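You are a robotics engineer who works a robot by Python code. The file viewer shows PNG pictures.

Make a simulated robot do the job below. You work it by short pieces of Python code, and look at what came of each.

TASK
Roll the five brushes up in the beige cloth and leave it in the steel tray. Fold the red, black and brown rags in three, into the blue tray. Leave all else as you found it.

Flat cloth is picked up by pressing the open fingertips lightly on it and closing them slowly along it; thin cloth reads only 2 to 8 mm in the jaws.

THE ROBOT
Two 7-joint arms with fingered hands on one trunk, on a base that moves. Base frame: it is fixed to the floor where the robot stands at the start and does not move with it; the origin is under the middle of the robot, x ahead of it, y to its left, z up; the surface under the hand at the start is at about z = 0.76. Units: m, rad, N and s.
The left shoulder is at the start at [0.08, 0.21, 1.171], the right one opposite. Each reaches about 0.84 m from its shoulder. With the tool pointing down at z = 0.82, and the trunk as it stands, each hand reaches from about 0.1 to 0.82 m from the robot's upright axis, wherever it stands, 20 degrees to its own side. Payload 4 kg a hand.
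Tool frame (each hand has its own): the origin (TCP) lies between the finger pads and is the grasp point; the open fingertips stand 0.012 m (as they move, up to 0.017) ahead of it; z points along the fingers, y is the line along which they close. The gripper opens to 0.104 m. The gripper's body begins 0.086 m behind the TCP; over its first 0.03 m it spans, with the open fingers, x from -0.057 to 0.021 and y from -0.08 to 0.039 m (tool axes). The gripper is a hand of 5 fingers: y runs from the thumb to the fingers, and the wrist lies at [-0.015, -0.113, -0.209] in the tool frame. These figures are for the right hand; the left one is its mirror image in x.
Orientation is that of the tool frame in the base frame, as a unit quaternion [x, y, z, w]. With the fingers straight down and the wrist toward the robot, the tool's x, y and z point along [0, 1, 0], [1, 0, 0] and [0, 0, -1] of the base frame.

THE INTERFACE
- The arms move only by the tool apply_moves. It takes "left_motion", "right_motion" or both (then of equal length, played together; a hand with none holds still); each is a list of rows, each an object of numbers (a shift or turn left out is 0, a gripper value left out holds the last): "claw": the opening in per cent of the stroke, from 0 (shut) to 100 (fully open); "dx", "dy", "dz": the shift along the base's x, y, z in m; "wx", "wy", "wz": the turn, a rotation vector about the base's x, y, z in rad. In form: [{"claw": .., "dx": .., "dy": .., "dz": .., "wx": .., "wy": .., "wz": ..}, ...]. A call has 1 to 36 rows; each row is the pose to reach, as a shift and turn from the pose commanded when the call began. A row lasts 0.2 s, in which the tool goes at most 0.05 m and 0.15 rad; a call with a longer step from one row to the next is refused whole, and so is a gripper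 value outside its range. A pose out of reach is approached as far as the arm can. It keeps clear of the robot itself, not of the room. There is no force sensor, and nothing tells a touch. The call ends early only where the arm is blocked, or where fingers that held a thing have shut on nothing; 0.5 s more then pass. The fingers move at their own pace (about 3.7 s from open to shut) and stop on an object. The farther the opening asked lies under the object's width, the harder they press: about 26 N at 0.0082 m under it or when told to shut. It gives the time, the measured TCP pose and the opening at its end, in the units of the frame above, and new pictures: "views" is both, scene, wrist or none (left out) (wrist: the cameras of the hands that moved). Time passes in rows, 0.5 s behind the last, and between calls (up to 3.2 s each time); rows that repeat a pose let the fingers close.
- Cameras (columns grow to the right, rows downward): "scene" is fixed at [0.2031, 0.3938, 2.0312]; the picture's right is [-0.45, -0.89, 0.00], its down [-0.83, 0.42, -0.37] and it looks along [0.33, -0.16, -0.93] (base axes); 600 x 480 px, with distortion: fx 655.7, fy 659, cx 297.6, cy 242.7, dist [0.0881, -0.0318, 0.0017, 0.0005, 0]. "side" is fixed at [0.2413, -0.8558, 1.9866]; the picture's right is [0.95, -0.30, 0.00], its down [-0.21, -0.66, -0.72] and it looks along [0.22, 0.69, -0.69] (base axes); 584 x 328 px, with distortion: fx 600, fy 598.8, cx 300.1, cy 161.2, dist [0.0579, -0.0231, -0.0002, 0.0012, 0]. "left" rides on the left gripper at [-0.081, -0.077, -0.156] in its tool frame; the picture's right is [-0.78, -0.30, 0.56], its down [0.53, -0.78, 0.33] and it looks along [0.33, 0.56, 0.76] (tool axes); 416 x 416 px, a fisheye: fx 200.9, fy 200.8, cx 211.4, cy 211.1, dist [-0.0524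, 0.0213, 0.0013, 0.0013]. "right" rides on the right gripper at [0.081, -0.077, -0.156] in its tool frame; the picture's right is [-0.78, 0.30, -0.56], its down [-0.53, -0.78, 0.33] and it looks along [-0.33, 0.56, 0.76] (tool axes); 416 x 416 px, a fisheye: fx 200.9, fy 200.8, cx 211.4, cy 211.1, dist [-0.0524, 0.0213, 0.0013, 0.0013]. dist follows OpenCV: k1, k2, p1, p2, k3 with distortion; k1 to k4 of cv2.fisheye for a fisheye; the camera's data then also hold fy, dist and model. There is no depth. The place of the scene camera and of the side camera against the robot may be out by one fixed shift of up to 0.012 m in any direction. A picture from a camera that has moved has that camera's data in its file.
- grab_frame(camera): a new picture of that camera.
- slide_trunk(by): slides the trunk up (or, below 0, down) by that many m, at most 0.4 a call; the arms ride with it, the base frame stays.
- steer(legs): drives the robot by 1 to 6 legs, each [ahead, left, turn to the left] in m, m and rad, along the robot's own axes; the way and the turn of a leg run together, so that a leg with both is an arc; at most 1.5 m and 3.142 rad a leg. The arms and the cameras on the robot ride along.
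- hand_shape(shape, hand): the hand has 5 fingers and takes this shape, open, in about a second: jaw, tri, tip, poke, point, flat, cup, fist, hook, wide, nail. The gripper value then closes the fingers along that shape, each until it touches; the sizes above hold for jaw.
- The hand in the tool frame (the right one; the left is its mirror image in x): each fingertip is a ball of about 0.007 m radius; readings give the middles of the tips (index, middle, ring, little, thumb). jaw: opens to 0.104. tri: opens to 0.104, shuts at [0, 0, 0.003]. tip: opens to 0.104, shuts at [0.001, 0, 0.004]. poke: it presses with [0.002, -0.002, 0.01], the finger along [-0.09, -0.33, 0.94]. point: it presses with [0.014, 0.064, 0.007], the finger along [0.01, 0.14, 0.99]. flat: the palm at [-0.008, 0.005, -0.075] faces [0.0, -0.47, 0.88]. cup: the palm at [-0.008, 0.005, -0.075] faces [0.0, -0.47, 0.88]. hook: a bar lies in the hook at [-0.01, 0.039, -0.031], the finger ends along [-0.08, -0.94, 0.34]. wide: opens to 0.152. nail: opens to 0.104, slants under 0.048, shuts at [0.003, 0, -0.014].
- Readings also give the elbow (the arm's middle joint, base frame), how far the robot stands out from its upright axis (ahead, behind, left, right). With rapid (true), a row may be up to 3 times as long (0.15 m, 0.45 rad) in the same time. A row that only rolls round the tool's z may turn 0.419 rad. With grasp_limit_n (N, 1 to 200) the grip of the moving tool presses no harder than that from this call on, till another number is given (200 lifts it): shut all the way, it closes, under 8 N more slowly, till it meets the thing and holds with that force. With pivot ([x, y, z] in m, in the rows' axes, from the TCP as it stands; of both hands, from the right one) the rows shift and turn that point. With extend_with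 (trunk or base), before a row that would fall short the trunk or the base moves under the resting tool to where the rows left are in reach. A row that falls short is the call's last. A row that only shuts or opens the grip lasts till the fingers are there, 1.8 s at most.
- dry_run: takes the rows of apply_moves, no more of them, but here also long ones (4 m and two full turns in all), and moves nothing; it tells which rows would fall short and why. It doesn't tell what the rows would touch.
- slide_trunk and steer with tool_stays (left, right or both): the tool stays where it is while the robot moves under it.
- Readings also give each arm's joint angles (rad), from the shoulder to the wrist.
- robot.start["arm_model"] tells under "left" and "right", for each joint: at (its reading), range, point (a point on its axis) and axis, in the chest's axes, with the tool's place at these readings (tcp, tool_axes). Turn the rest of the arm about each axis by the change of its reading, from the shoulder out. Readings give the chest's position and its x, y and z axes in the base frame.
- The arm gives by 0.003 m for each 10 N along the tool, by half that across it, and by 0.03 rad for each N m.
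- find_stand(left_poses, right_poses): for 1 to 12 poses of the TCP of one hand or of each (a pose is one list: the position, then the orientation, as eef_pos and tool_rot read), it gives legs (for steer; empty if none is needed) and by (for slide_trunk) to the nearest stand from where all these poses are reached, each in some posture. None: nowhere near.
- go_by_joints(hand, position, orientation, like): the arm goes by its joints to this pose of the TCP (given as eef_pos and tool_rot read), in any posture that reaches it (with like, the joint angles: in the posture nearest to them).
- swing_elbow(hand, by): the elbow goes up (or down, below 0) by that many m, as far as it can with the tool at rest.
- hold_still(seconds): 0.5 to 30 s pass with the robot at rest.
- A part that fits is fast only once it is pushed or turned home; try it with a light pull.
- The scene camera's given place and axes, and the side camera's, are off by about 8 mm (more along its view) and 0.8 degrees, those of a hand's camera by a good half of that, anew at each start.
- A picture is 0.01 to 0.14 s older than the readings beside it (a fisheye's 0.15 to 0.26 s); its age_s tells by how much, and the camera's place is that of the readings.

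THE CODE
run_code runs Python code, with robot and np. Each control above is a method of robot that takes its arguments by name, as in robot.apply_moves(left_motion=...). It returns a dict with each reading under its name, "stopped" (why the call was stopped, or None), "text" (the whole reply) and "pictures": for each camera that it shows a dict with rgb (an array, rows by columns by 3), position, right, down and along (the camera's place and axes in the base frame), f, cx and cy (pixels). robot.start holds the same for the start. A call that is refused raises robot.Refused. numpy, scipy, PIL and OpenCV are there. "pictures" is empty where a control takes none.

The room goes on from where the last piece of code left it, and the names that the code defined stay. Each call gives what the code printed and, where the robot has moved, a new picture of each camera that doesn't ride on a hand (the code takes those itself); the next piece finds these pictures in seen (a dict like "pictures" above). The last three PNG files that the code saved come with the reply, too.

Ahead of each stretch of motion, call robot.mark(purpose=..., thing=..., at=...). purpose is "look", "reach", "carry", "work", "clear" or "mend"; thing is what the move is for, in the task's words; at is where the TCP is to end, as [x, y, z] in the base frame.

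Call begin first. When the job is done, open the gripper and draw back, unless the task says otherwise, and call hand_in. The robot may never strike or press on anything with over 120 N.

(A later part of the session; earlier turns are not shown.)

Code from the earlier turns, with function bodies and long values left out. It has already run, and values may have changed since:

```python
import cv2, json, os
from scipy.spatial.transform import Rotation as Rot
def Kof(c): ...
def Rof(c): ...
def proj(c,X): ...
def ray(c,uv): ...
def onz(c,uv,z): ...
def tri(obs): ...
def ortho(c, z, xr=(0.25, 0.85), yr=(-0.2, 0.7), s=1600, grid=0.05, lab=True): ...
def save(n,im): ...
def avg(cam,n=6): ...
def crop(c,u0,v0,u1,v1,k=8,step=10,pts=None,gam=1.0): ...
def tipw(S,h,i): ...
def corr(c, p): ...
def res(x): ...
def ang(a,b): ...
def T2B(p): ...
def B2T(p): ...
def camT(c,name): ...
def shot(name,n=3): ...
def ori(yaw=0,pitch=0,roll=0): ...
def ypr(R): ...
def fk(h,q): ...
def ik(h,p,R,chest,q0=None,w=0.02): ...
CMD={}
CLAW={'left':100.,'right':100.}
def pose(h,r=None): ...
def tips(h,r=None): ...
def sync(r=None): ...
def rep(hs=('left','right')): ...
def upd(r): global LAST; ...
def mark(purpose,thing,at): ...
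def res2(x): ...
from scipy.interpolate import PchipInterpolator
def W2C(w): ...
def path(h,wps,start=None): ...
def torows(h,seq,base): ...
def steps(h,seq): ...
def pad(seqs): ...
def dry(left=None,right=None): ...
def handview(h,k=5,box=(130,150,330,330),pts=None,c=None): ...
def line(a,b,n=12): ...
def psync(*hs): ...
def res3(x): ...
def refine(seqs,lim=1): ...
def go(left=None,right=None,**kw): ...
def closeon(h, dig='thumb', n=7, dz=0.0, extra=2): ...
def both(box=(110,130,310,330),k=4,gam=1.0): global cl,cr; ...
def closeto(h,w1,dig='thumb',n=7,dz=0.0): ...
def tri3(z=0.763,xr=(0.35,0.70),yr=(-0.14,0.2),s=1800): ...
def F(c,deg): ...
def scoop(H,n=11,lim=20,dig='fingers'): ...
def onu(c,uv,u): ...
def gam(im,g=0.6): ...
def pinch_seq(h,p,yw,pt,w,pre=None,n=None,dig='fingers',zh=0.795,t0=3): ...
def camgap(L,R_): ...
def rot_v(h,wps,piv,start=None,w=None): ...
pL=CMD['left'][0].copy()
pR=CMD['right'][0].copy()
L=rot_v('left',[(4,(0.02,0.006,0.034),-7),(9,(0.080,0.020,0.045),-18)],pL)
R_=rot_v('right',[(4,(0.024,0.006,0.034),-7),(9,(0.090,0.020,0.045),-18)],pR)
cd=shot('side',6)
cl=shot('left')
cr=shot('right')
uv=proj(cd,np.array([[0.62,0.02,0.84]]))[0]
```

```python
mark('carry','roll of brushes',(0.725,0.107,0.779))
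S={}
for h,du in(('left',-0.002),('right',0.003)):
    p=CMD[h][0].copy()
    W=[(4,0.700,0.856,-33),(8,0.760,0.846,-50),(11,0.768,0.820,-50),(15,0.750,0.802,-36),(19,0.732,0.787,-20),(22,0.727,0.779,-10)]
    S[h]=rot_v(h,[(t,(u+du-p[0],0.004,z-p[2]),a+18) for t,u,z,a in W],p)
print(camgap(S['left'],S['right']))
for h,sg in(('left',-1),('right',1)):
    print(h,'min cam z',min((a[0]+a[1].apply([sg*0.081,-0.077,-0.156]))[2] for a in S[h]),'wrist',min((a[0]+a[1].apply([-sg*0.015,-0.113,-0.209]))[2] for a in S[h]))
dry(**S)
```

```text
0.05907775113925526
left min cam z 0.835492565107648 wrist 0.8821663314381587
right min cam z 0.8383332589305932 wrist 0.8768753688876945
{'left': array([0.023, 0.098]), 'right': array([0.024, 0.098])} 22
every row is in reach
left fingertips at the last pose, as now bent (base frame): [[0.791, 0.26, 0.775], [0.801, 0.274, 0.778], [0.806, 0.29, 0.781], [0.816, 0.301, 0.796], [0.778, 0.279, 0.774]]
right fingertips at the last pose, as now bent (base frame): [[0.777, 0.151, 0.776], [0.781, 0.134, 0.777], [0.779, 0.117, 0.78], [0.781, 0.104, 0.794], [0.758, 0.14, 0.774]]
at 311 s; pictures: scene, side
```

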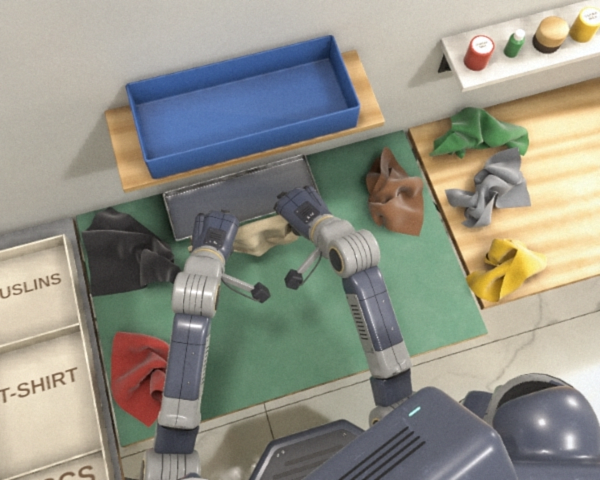

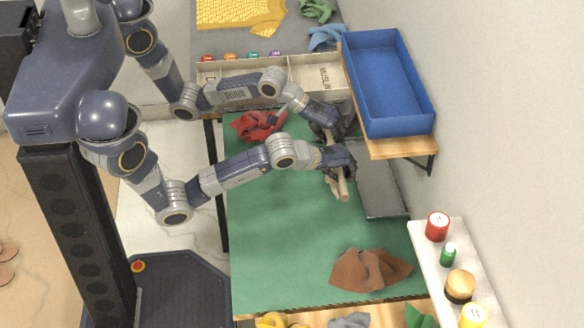

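```python
ok=go(S['left'][:9],S['right'][:9],grasp_limit_n=12)
cs=shot('scene');cd=shot('side',6);cl=shot('left');cr=shot('right')
save('c.png',np.hstack([crop(cl,160,70,416,326,k=3.2,step=20,gam=0.8),crop(cr,0,70,256,326,k=3.2,step=20,gam=0.8)]))
uv=proj(cd,np.array([[0.74,0.02,0.82]]))[0]
save('b.png',crop(cd,uv[0]-50,uv[1]-45,uv[0]+50,uv[1]+55,k=8,gam=0.8))
```

```text
left [0.7621 0.107  0.8384] ypr [-42.6 -42.3  31.4] w 0.0050 err [ 0.1 -0.  -0.4] q [ 0.27  0.49 -0.65  1.11  0.11 -0.04 -0.22] elb [0.26 0.28 0.9 ]
right [ 0.7678 -0.0242  0.8379] ypr [ 34.9 -44.9 -26. ] w 0.0062 err [ 0.8 -0.2 -0.9] q [-0.27  0.48  0.04  1.03  0.64 -0.03 -0.97] elb [ 0.25 -0.15  0.89]
wall 48s clock 313.6
at 314 s; pictures: scene, side, c.png, b.png
```

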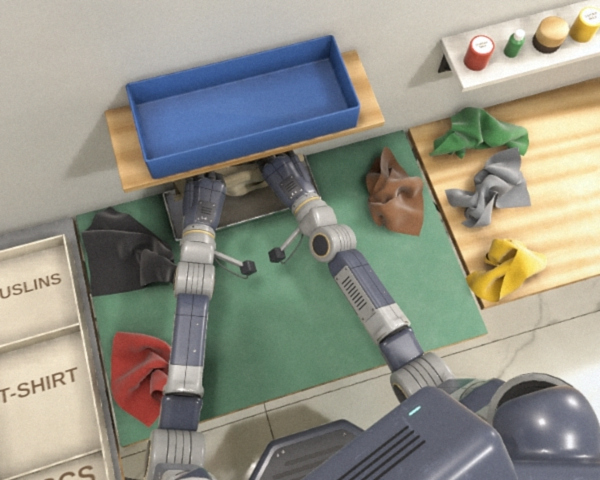

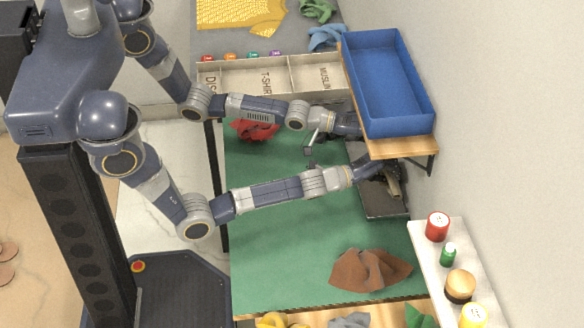

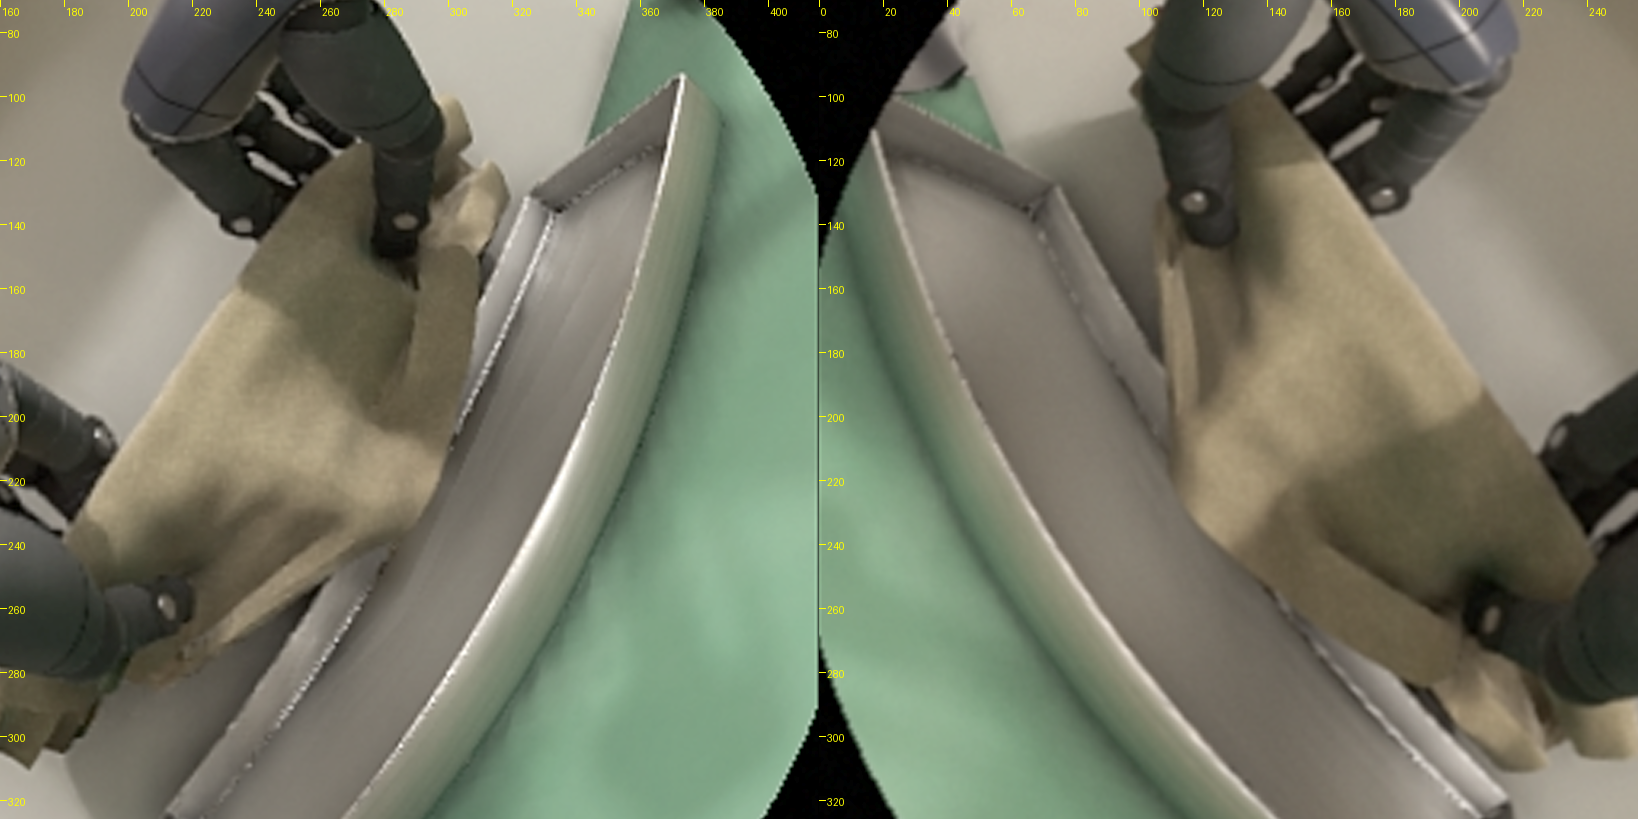

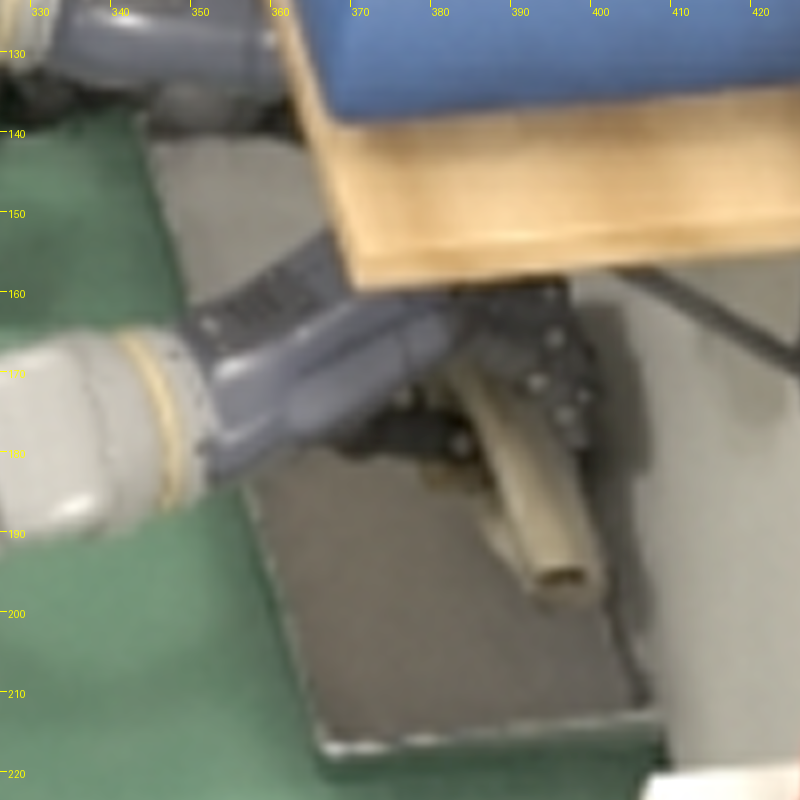

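```python
ok=go(S['left'][9:],S['right'][9:],grasp_limit_n=12)
cs=shot('scene');cd=shot('side',6);cl=shot('left');cr=shot('right')
save('a.png',np.hstack([gam(ortho(c,0.78,(0.64,0.84),(-0.16,0.24),1300,0.02),0.8) for c in(cs,cl,cr)]))
save('c.png',np.hstack([crop(cl,160,70,416,326,k=3.2,step=20,gam=0.8),crop(cr,0,70,256,326,k=3.2,step=20,gam=0.8)]))
save('b.png',crop(cd,uv[0]-50,uv[1]-45,uv[0]+50,uv[1]+55,k=8,gam=0.8))
```

```text
left [0.7251 0.1065 0.7845] ypr [-30.6 -10.    5.2] w 0.0050 err [ 0.1 -0.5  5.5] q [ 0.31  0.78 -0.87  1.03  0.59 -0.77 -0.16] elb [0.32 0.31 0.95]
right [ 0.7308 -0.0231  0.7854] ypr [ 24.  -10.4  -4.1] w 0.0074 err [0.8 0.9 6.4] q [-0.59  0.8   0.79  0.96 -0.15 -0.83 -0.63] elb [ 0.29 -0.06  0.95]
wall 65s clock 316.7
at 317 s; pictures: scene, side, a.png, c.png, b.png
```

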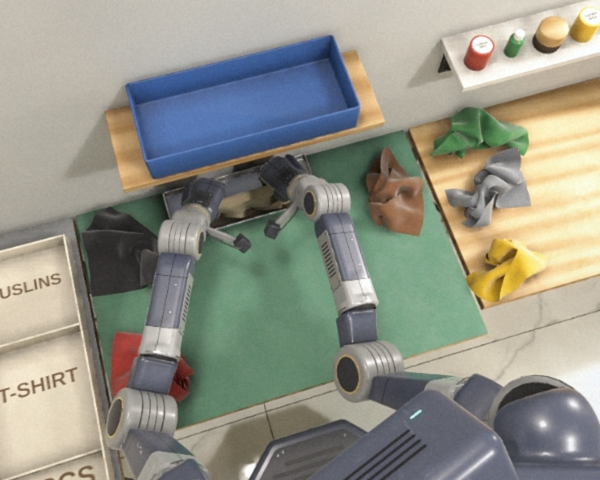

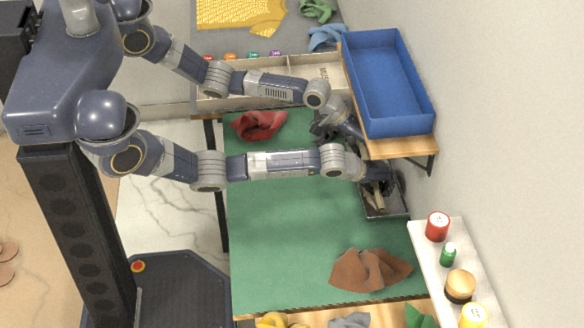

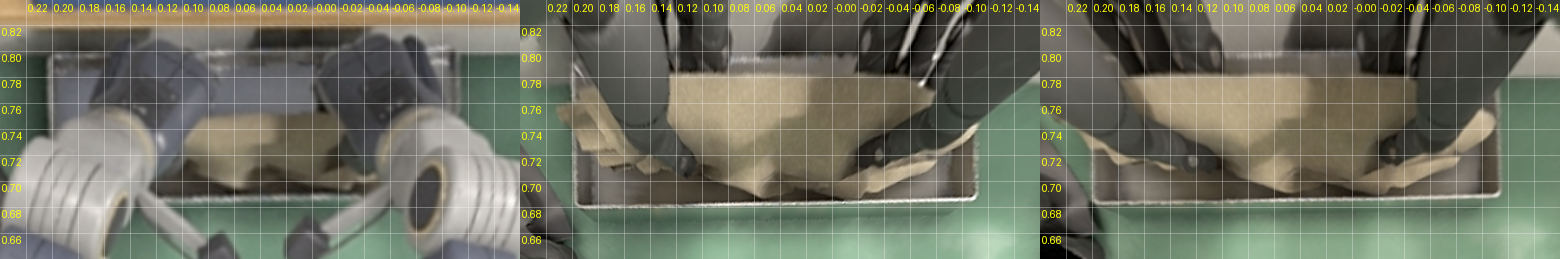

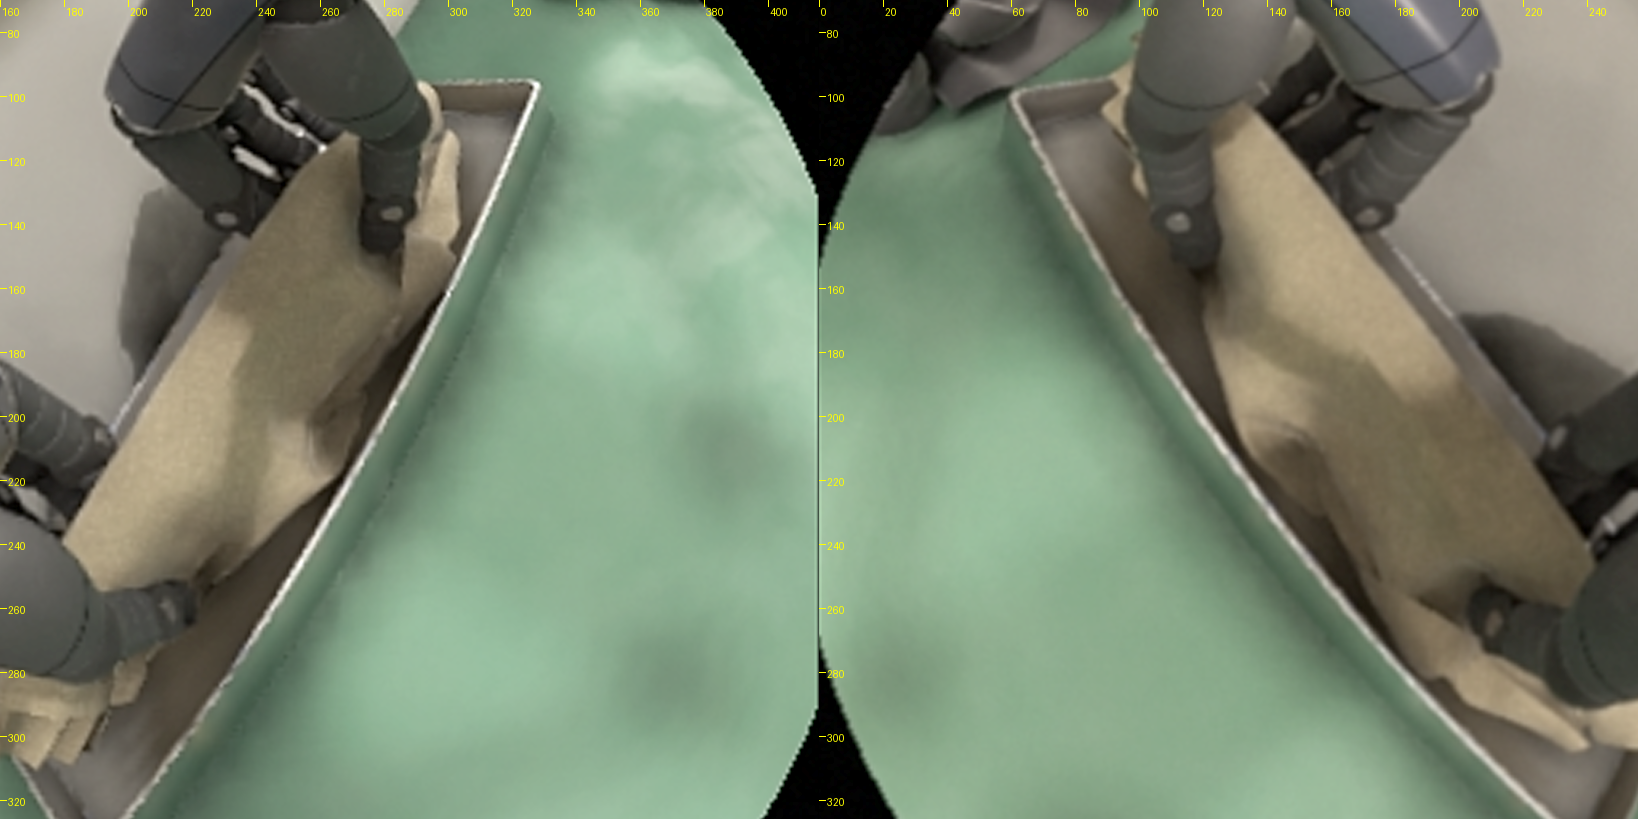

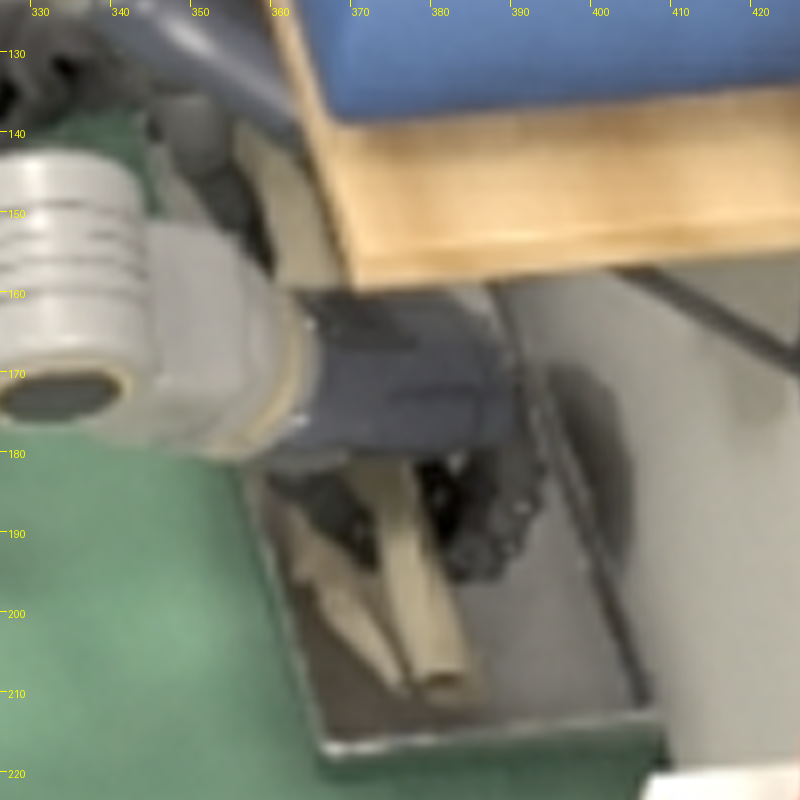

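```python
mark('clear','roll of brushes',(0.62,0.16,0.88))
S={}
for h,sg in(('left',1),('right',-1)):
    p,R=CMD[h];y=R.apply([0,1,0]);e=ypr(R)
    p1=p+[0,0,0.007];p2=p1+y*0.010+[0,0,0.002];p3=p2+[-0.003,0,0.040]
    S[h]=path(h,[(1,p1,None,0.008),(7,p2,None,0.045),(10,p3,None,0.055),(17,(0.62,0.043+sg*0.125,0.875),(-sg*10,-15,0),0.055)])
print(camgap(S['left'],S['right']))
ok=go(**S)
cs=shot('scene',6);cd=shot('side',6);cl=shot('left');cr=shot('right')
save('a.png',np.vstack([np.hstack([gam(ortho(c,0.775,(0.67,0.82),(-0.13,0.22),2400,0.02),0.8) for c in cc]) for cc in((cs,cd),(cl,cr))]))
save('c.png',np.hstack([crop(cl,150,90,370,270,k=4,step=20,gam=0.8),crop(cr,50,90,270,270,k=4,step=20,gam=0.8)]))
save('b.png',crop(cd,uv[0]-50,uv[1]-45,uv[0]+50,uv[1]+55,k=8,gam=0.8))
```

```text
0.05042747887677035
left [0.6205 0.169  0.8748] ypr [ -9.9 -15.    0. ] w 0.0546 err [ 0.5  1.  -0.2] q [ 0.62  0.44 -0.86  1.78  0.2  -1.16  0.2 ] elb [0.22 0.31 0.89]
right [ 0.6204 -0.081   0.8748] ypr [  9.9 -15.    0.1] w 0.0542 err [ 0.4  1.  -0.2] q [-0.9   0.5   0.92  1.75 -0.15 -1.16 -0.33] elb [ 0.2  -0.07  0.9 ]
wall 53s clock 321.1
at 321 s; pictures: scene, side, a.png, c.png, b.png
```

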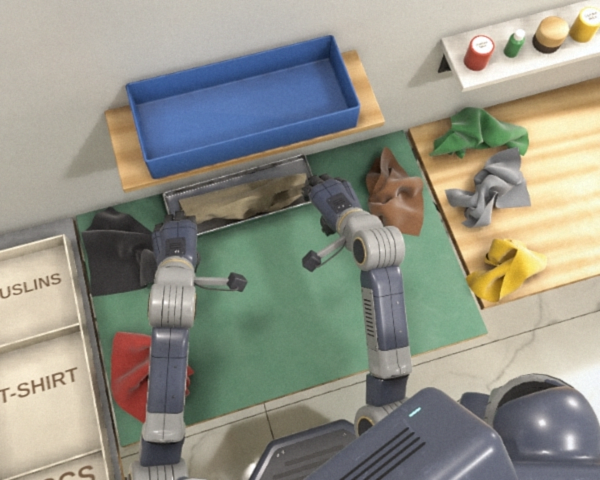

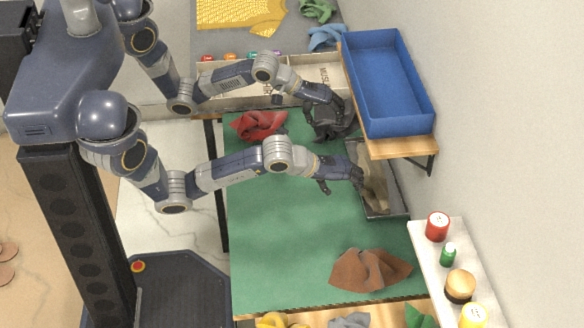

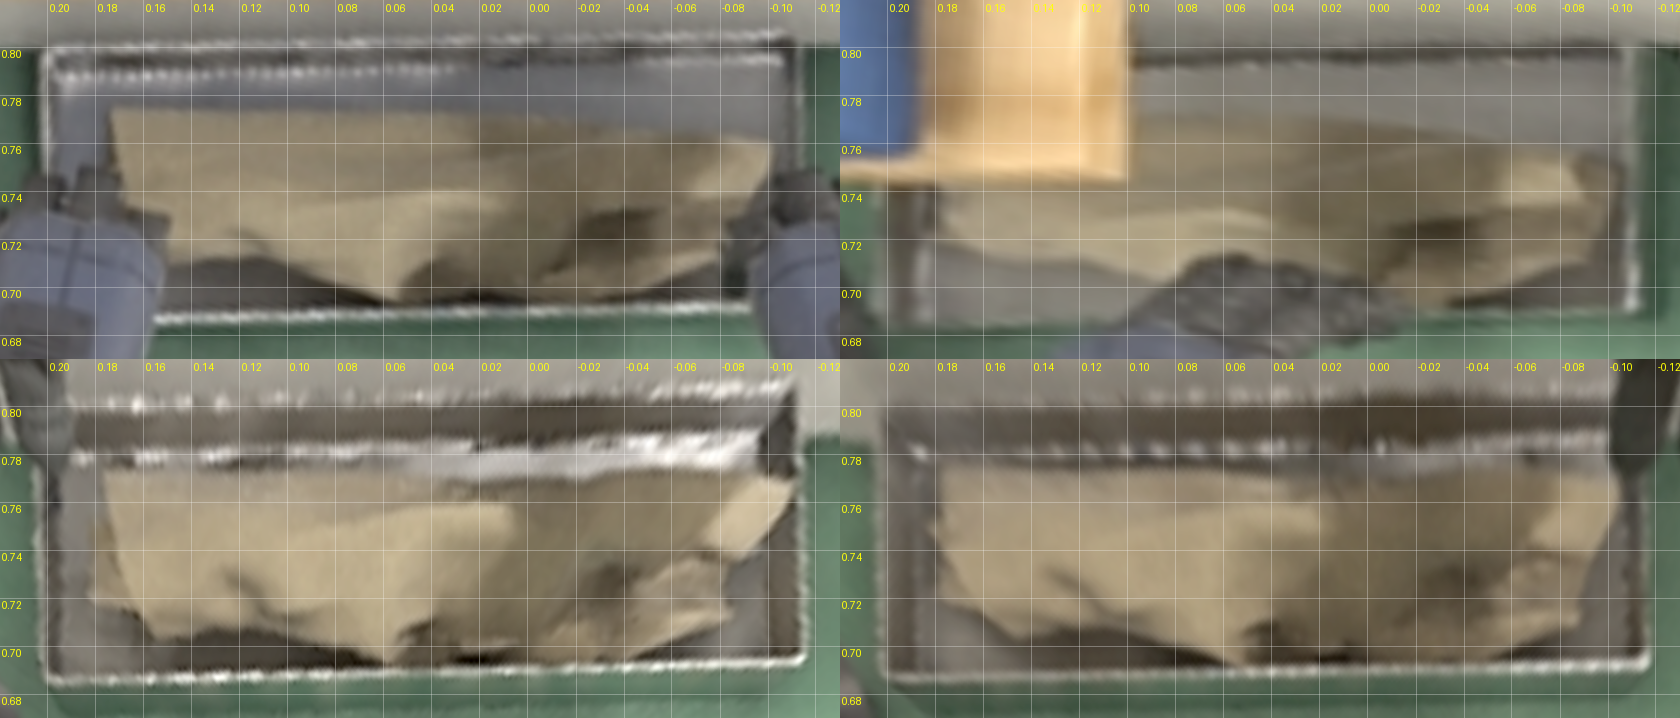

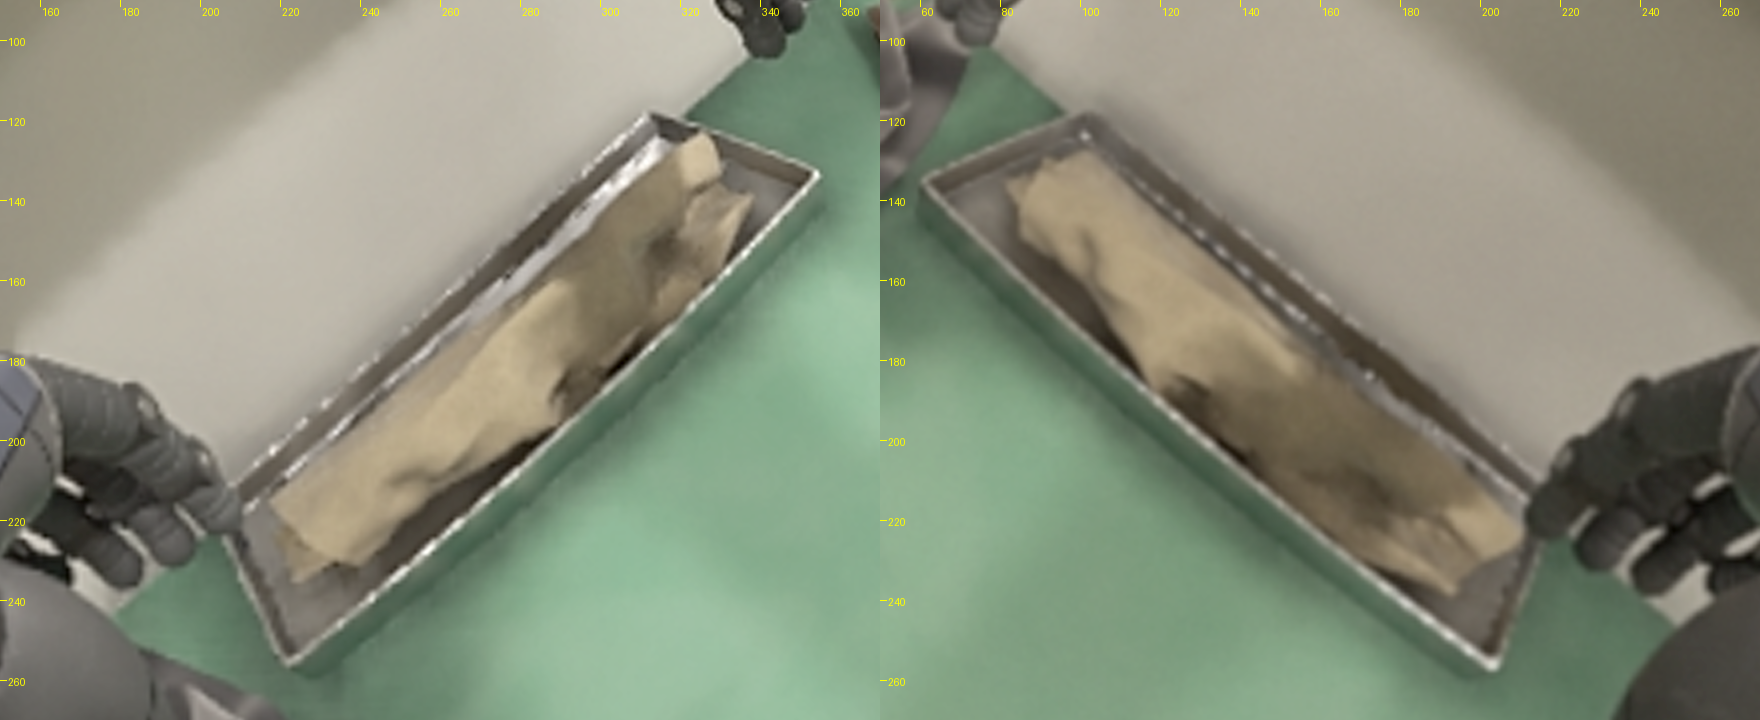

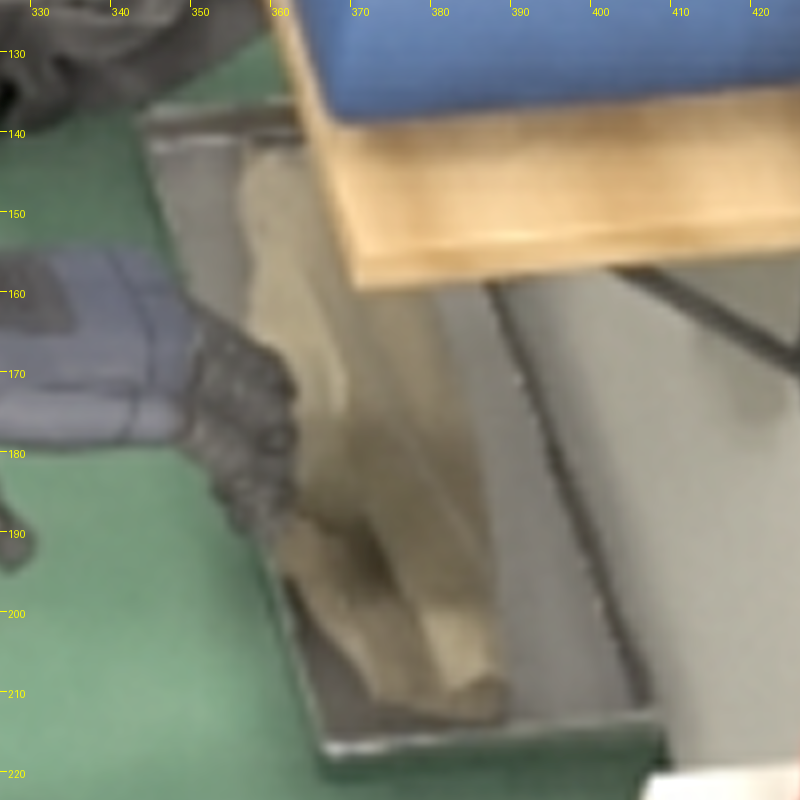

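```python
mark('reach','red rag',(0.43,0.35,0.90))
L=path('left',[(9,(0.44,0.37,0.90),(-5,-3),0.045)])
R_=path('right',[(9,(0.47,0.05,0.90),(35,-5),0.045)])
print(camgap(L,R_))
go(L,R_)
cs=shot('scene',6);cd=shot('side',6);cl=shot('left',4);cr=shot('right',4)
save('a.png',np.hstack([gam(ortho(c,0.775,(0.32,0.57),(0.19,0.41),2600,0.02),0.8) for c in(cd,cl,cr)]))
save('c.png',np.hstack([crop(c,0,0,416,416,k=2,step=20) for c in (cl,cr)]))
```

```text
0.13393431516162901
left [0.4403 0.3706 0.9001] ypr [-5.2 -2.9  0.2] w 0.0450 err [0.3 0.6 0.1] q [ 1.29  0.28 -0.61  2.14  0.61 -1.75 -0.43] elb [0.14 0.3  0.88]
right [0.4709 0.0501 0.8998] ypr [34.9 -5.1  0.1] w 0.0462 err [ 0.9  0.1 -0.2] q [-1.21  0.42  0.77  2.   -0.12 -1.58 -0.29] elb [ 0.16 -0.08  0.89]
wall 3s clock 324.1
at 324 s; pictures: scene, side, a.png, c.png
```

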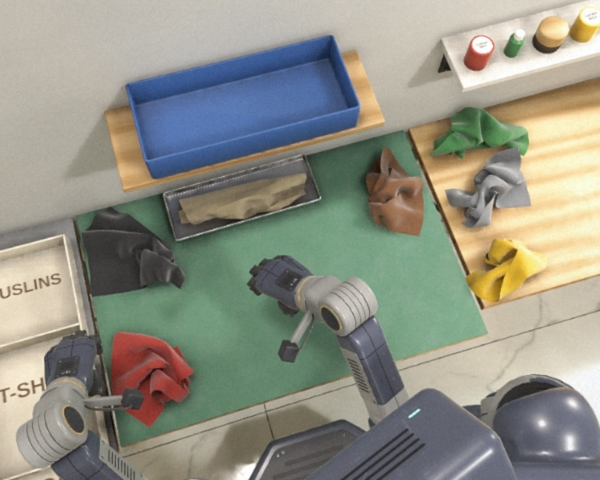

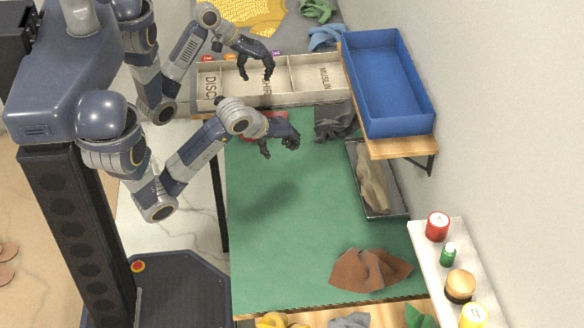

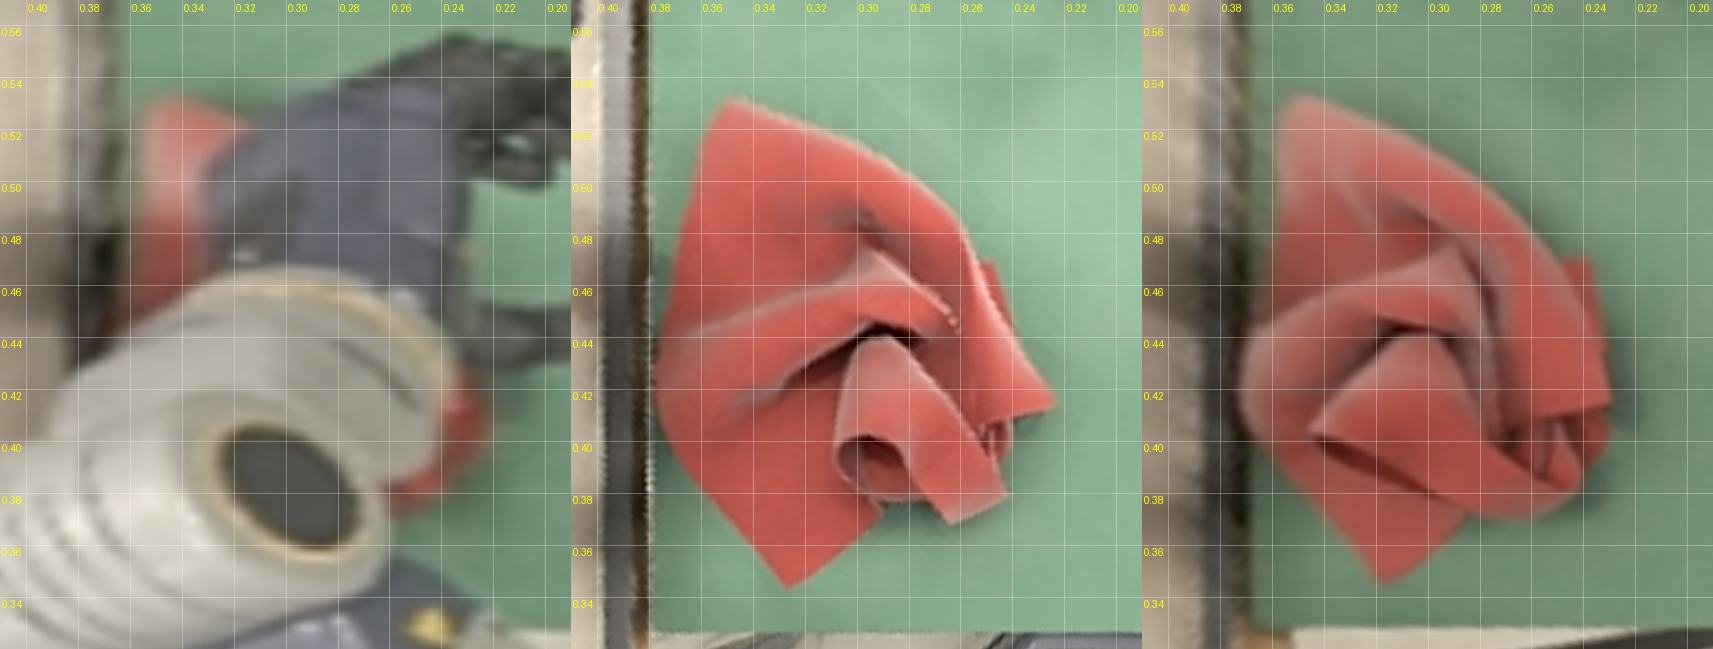

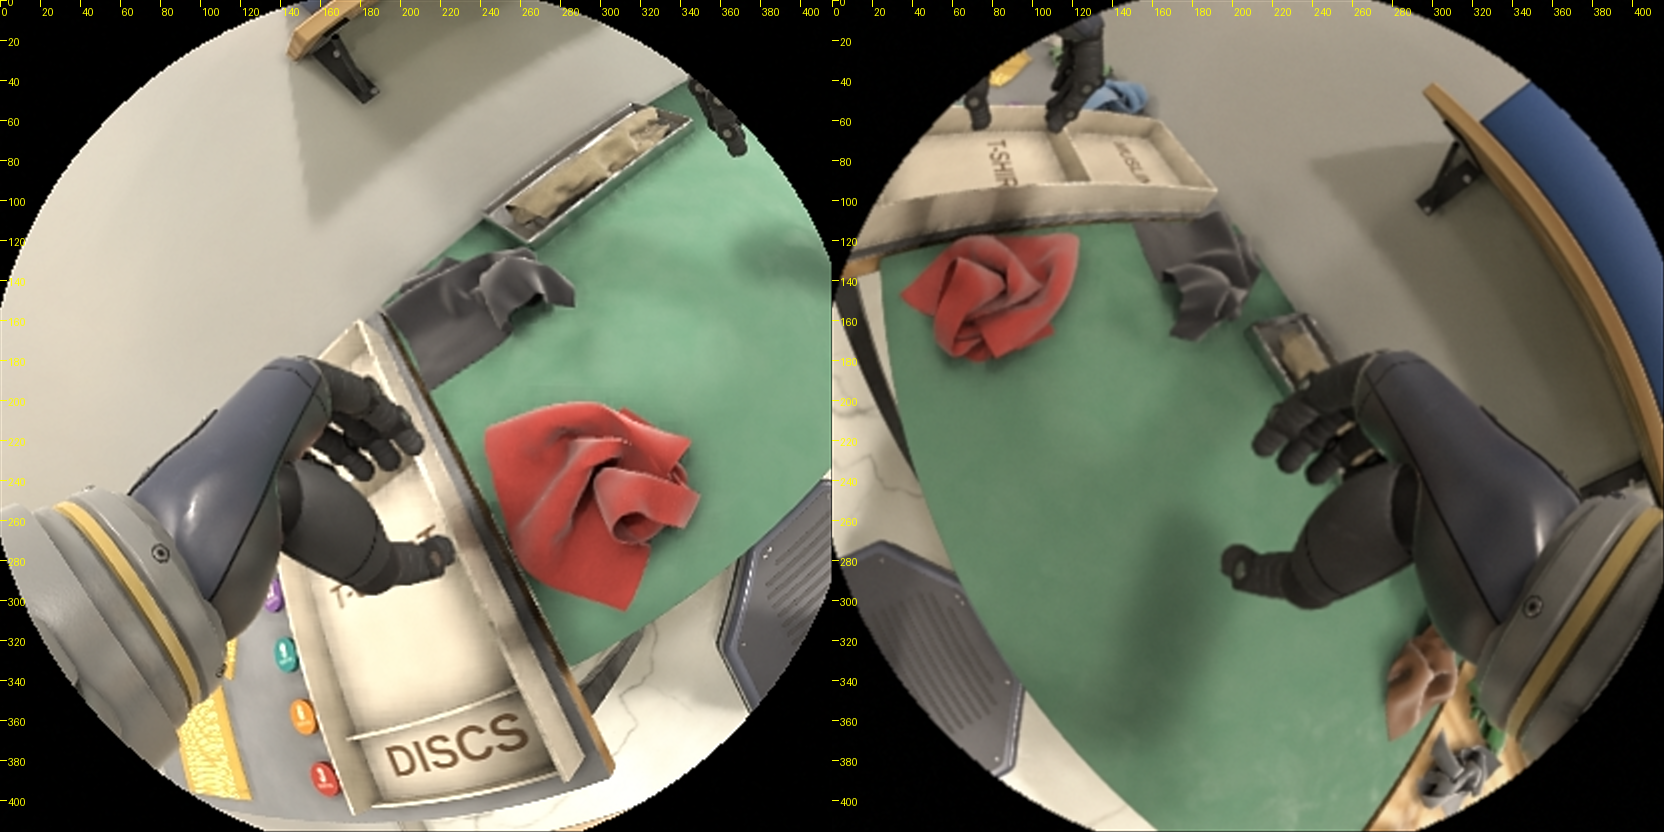

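```python
cl=shot('left',10);cr=shot('right',10);cs=shot('scene',10)
def sharp(im,s=1.2,a=0.8):
    f=im.astype(np.float32);return np.clip(f+a*(f-cv2.GaussianBlur(f,(0,0),s)),0,255).astype(np.uint8)
save('a.png',crop(sharp(cl['rgb']),235,190,360,315,k=9))
save('b.png',crop(sharp(cr['rgb']),25,105,135,195,k=11))
save('c.png',crop(sharp(cs['rgb']),100,320,205,435,k=9))
```

```text
at 324 s; pictures: a.png, b.png, c.png
```

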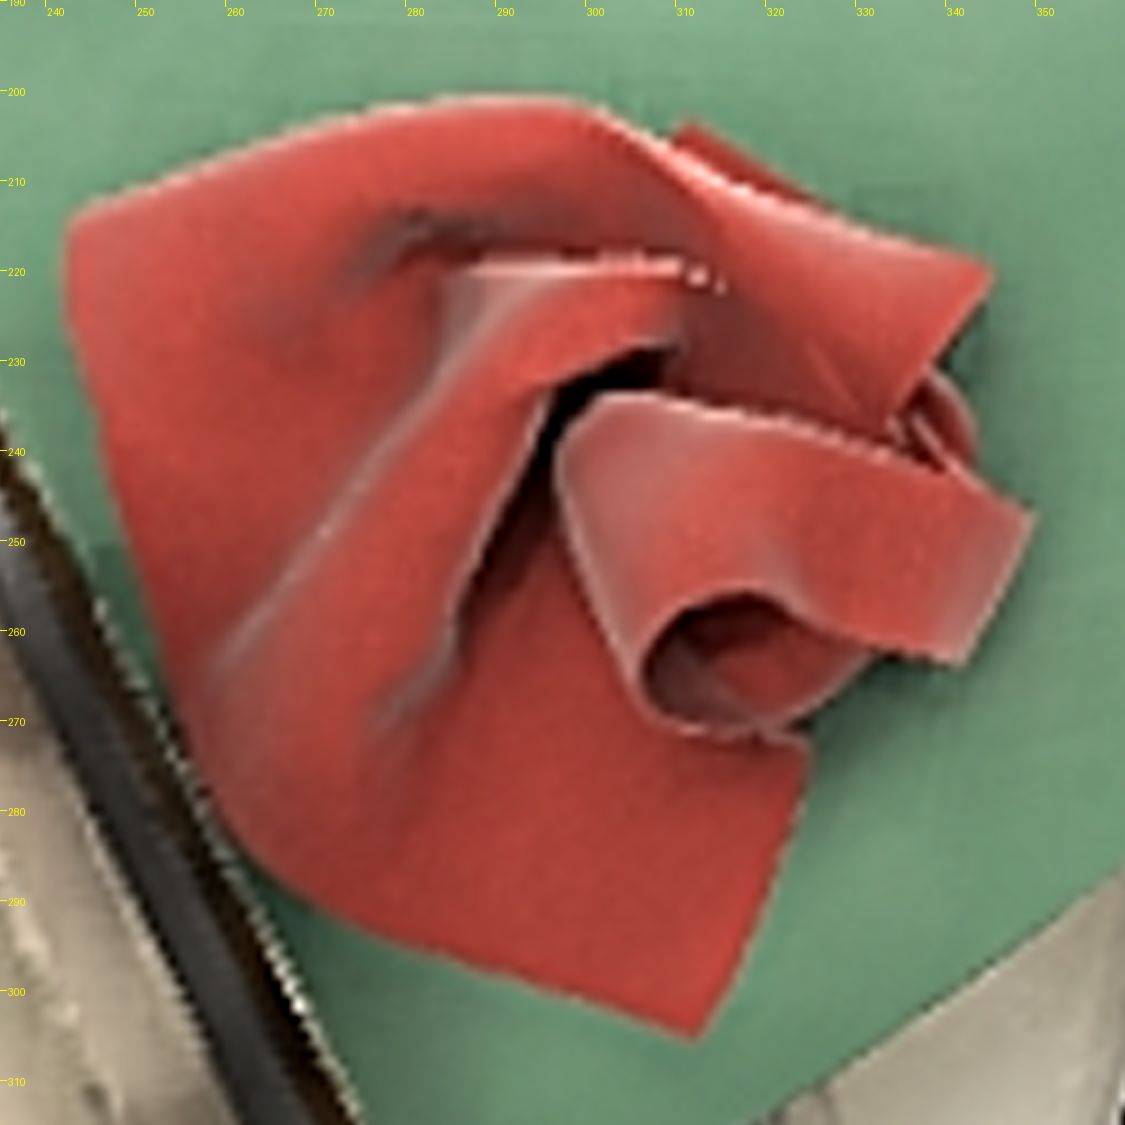

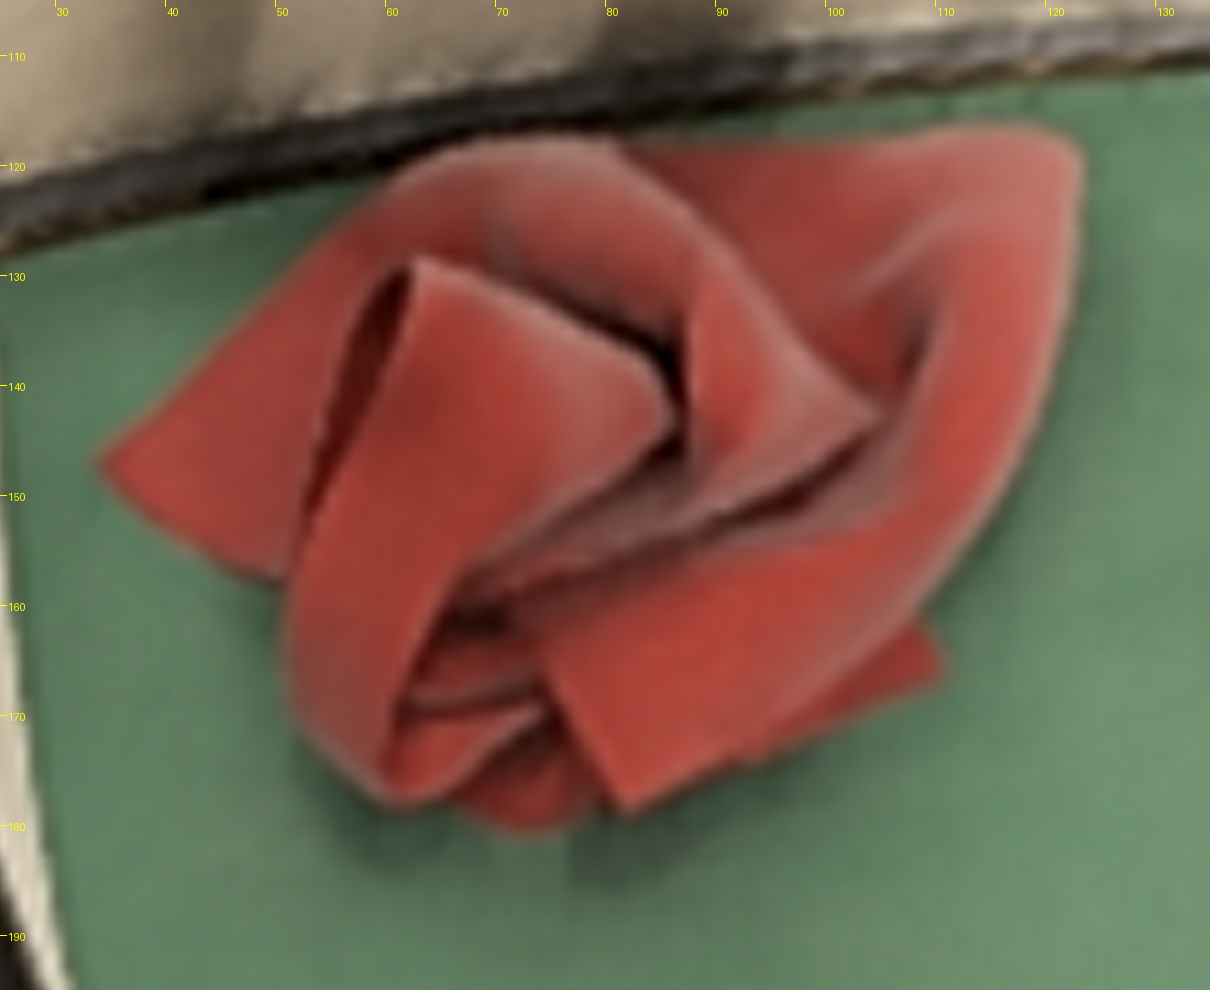

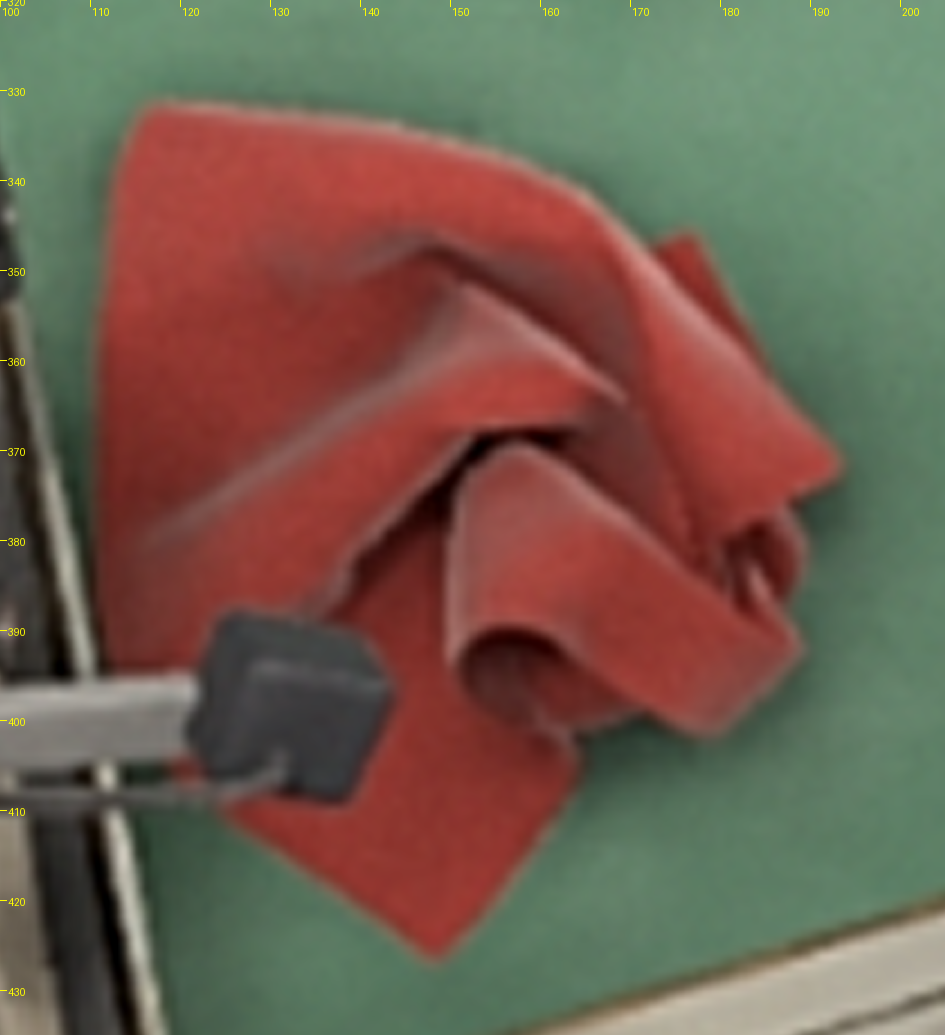

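```python
X,e=tri([(cl,np.array([[312.3,305.8]])),(cr,np.array([[33.3,147]])),(cs,np.array([[148.3,427]]))]);print(X,e)
print(onz(cl,np.array([[312.3,305.8],[325,272.5],[270,290]]),0.762))
print(tri([(cl,np.array([[345.5,220]])),(cr,np.array([[82,179]]))]),tri([(cl,np.array([[311.5,203.3]])),(cr,np.array([[111,165]]))]))
print(robot.start['arm_model']['left'] if False else [(j['range']) for j in robot.start['arm_model']['left']['joints']] if 'joints' in robot.start['arm_model']['left'] else robot.start['arm_model']['left'].keys())
g=F((0.343,0.331),-11)
s=pinch_seq('left',g(0.033,0.002,0.7672),-11,-2.0,0.038,t0=6,zh=0.81)
dry(left=s)
```

```text
[0.3433 0.3287 0.7632] [0.0003, 0.0008, 0.0005]
[[0.343  0.3288 0.762 ]
 [0.3743 0.2898 0.762 ]
 [0.3989 0.3732 0.762 ]]
(array([0.4131, 0.2247, 0.7821]), [0.0006, 0.0006]) (array([0.4748, 0.2462, 0.7653]), [0.0009, 0.0009])
dict_keys(['at', 'range', 'point', 'axis', 'slides', 'tcp', 'tool_axes'])
{'left': array([0.027, 0.026])} 20
every row is in reach
left fingertips at the last pose, as now bent (base frame): [[0.525, 0.527, 0.764], [0.531, 0.543, 0.764], [0.537, 0.557, 0.767], [0.545, 0.572, 0.78], [0.471, 0.554, 0.763]]
at 324 s; pictures: scene, side
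```

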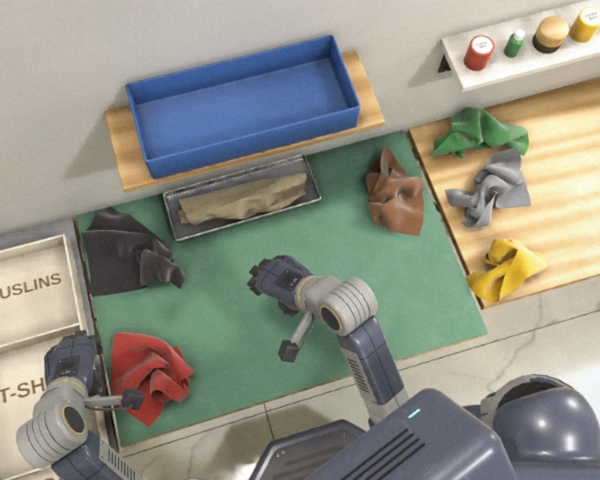

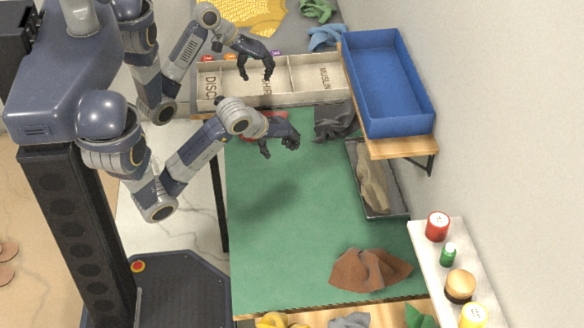

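```python
g=F((0.343,0.329),-7)
mark('reach','red rag',g(0.052,0.001,0.768))
s=pinch_seq('left',g(0.0335,0.001,0.7675),-8,-2.0,0.038,t0=6,zh=0.81)
go(left=s,grasp_limit_n=12)
print(np.round(tips('left')[[0,1,4]],4).tolist())
cl=shot('left');cr=shot('right')
save('c.png',np.hstack([crop(cl,150,150,330,330,k=4.5,step=20),crop(cr,10,70,190,250,k=4.5,step=20)]))
```

```text
left [0.3954 0.3231 0.7699] ypr [-7.8 -2.4  0.1] w 0.0093 err [ 0.2 -0.2  2.4] q [ 1.38 -0.34 -0.51  2.08  0.42 -1.42 -1.03] elb [0.1  0.12 0.89]
wall 12s clock 328.6
[[0.4041, 0.3155, 0.7677], [0.4054, 0.3332, 0.7687], [0.3904, 0.3233, 0.7695]]
at 329 s; pictures: scene, side, c.png
```

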